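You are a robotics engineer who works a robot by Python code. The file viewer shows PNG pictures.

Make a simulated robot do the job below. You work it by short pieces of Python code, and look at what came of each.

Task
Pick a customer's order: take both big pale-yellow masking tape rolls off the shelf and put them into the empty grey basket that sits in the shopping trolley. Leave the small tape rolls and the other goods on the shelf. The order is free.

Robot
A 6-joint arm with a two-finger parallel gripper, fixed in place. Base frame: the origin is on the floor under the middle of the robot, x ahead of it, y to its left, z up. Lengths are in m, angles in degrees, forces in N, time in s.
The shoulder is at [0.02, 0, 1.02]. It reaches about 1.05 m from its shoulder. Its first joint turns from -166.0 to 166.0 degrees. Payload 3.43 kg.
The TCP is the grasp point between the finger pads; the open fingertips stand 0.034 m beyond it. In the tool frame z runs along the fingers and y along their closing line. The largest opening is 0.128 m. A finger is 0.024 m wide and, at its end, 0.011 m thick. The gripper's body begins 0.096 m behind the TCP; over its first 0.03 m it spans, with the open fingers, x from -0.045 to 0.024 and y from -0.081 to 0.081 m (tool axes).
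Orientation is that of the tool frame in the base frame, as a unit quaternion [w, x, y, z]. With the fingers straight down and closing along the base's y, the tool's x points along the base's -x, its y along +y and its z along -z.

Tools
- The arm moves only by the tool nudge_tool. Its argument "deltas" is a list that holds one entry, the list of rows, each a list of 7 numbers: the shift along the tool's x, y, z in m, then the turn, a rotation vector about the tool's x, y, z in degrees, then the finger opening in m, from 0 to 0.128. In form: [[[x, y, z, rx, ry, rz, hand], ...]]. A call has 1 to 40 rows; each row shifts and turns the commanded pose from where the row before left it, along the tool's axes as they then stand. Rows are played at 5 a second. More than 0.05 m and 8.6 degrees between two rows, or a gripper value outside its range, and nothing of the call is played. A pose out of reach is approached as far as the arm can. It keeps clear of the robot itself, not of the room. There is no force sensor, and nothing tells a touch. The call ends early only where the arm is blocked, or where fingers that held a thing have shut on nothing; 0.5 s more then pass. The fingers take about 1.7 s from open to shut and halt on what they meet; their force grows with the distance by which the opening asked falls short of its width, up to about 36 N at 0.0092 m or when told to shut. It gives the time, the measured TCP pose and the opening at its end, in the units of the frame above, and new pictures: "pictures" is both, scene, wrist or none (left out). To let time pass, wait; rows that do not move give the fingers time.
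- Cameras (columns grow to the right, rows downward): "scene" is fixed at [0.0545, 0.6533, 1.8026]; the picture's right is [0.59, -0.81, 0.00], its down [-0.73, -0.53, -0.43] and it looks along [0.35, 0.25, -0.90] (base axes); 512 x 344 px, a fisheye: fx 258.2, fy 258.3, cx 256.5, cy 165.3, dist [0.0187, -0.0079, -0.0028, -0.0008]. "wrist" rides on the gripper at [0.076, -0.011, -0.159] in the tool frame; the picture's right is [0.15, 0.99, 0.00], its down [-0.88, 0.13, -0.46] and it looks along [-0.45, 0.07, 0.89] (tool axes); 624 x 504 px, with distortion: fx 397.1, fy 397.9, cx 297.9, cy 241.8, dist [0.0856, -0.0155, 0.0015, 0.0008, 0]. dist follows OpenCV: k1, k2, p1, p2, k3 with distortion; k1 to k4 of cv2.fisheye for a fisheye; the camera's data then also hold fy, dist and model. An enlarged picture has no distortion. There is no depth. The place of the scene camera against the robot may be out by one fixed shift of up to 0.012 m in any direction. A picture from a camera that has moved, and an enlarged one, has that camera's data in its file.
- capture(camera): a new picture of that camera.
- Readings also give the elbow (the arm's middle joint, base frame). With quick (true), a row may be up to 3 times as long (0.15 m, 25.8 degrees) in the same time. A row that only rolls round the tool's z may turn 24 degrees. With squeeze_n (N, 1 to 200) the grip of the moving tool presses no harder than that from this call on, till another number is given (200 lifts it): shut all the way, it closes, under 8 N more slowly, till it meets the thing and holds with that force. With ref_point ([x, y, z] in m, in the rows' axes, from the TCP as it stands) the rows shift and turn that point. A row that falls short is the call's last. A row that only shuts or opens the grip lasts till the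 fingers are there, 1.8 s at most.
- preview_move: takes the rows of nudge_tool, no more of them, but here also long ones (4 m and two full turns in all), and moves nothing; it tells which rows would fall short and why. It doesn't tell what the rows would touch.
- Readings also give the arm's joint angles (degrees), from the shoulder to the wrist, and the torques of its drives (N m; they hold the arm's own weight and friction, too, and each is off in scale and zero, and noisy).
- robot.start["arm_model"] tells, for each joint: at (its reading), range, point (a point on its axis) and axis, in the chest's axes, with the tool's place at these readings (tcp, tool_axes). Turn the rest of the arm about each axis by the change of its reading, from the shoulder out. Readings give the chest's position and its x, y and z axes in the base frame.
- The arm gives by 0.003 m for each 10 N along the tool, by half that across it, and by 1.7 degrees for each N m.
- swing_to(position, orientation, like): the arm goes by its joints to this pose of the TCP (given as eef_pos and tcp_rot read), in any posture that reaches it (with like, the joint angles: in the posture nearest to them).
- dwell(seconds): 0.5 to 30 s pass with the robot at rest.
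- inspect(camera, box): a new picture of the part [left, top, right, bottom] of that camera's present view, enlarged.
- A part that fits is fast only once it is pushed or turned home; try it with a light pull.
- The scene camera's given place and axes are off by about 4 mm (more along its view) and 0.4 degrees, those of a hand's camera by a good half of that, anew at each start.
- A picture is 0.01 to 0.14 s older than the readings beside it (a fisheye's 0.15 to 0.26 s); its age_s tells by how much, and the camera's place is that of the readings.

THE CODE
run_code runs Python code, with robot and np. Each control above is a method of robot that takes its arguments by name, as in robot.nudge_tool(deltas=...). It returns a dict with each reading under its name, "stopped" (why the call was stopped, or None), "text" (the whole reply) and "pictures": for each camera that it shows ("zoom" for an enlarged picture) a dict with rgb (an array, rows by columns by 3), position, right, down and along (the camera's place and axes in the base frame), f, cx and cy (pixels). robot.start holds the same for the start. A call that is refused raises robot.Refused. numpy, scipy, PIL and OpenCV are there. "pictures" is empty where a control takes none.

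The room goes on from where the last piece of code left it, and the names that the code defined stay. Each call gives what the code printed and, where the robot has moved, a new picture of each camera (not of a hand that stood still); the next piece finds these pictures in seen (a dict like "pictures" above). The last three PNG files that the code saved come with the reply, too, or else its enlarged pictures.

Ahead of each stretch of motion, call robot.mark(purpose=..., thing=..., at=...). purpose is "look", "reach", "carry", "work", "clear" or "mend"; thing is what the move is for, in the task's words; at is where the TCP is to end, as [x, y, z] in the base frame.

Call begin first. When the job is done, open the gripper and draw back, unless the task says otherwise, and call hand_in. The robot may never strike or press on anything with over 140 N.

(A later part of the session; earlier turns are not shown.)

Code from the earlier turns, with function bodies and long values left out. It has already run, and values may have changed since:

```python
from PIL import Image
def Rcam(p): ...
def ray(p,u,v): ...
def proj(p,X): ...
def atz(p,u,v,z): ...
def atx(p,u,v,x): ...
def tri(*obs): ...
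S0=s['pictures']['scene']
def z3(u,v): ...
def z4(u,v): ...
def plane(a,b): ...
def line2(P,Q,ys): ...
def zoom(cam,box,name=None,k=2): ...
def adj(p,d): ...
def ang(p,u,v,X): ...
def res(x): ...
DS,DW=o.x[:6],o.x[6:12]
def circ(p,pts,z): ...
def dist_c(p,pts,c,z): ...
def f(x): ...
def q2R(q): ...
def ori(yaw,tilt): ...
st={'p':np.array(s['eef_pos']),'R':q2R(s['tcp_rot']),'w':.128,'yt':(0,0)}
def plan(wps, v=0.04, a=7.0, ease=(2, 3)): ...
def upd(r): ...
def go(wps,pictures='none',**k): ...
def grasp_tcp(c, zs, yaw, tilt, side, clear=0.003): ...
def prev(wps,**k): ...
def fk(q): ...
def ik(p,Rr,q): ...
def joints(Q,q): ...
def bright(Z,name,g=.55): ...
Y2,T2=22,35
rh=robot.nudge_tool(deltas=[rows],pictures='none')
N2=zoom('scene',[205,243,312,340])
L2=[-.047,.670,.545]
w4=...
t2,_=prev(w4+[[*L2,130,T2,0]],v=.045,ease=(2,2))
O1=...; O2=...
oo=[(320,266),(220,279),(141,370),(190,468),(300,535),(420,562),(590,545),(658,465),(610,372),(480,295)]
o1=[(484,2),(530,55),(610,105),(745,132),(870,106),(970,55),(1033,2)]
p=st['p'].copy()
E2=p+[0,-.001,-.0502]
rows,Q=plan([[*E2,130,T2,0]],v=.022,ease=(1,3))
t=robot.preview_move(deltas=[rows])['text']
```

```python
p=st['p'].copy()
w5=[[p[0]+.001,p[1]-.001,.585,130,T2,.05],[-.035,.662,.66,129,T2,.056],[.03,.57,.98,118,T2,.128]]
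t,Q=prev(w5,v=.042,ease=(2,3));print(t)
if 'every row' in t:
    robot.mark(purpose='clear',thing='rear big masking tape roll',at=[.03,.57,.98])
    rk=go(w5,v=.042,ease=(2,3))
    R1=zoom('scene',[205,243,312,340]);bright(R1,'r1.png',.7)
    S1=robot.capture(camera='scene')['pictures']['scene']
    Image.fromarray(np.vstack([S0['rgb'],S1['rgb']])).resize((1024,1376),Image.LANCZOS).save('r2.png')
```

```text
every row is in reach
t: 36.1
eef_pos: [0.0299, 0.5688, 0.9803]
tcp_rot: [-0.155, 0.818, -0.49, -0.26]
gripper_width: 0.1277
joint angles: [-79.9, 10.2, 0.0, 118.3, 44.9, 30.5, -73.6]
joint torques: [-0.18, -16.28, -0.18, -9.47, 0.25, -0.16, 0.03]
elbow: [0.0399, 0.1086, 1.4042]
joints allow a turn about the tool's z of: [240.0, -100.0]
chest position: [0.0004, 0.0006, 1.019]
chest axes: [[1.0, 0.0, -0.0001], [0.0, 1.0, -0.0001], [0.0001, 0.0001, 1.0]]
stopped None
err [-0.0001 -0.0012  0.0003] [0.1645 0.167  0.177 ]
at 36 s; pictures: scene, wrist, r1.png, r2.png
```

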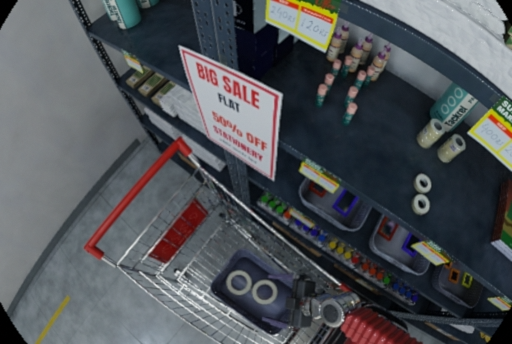

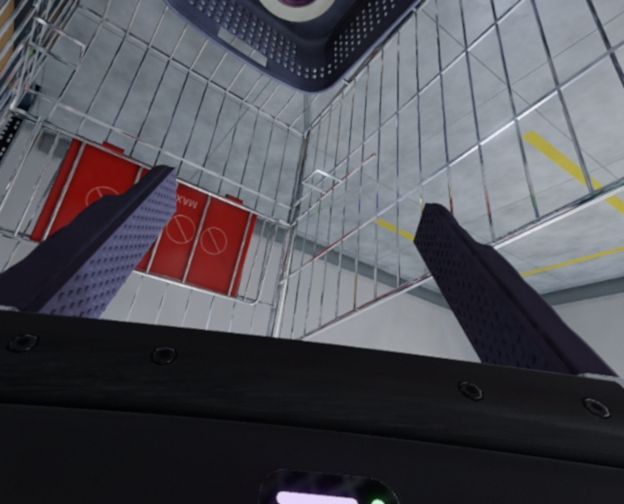

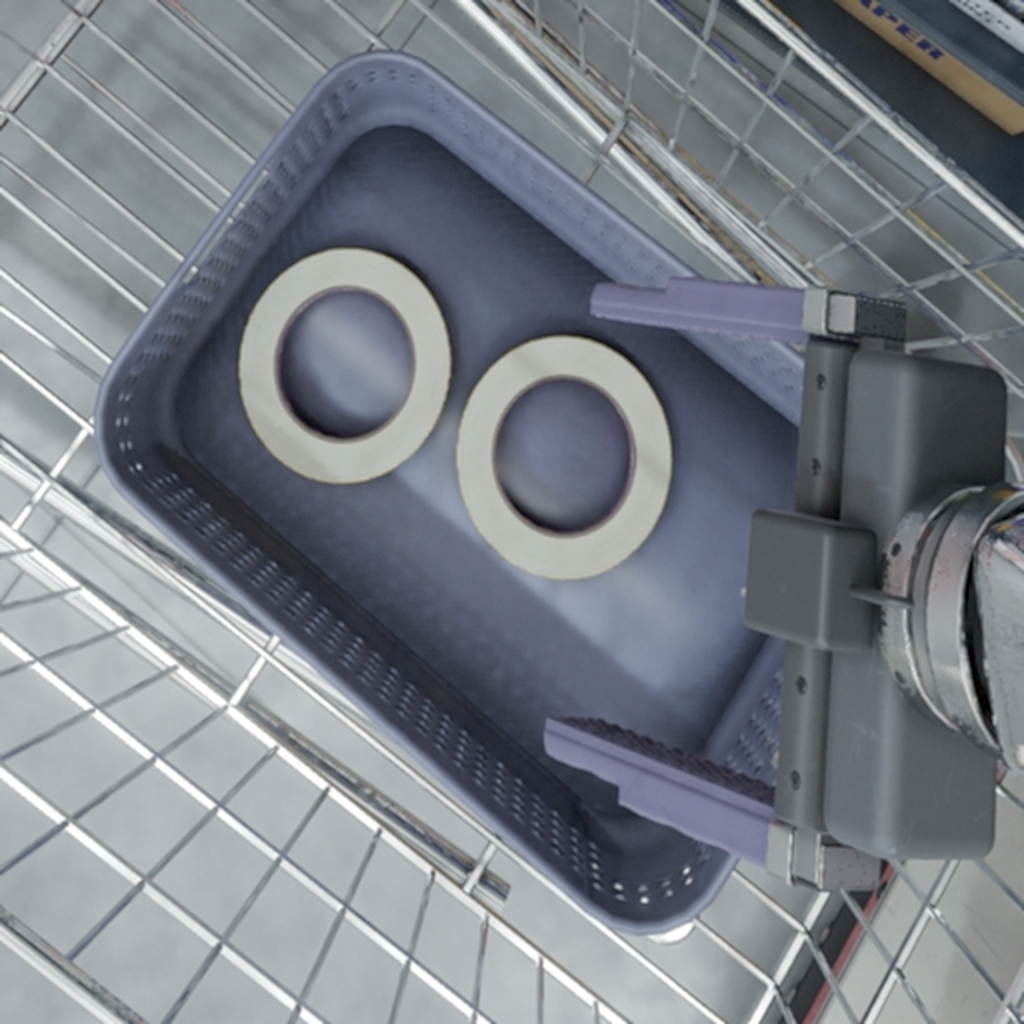

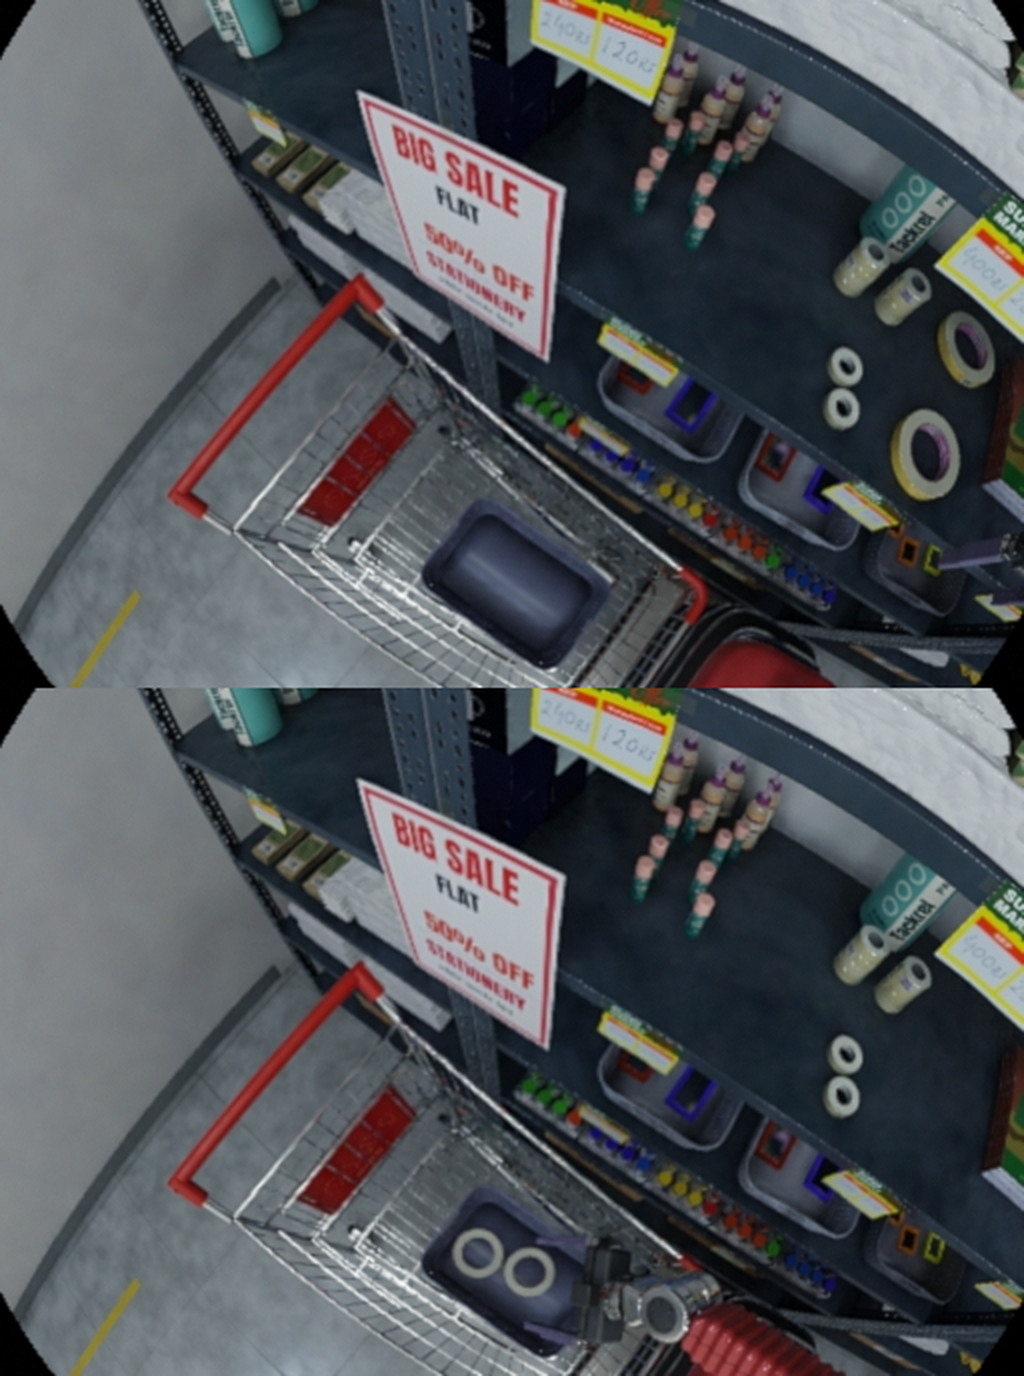

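Request:
hand_in()

```text
Handed in.
```

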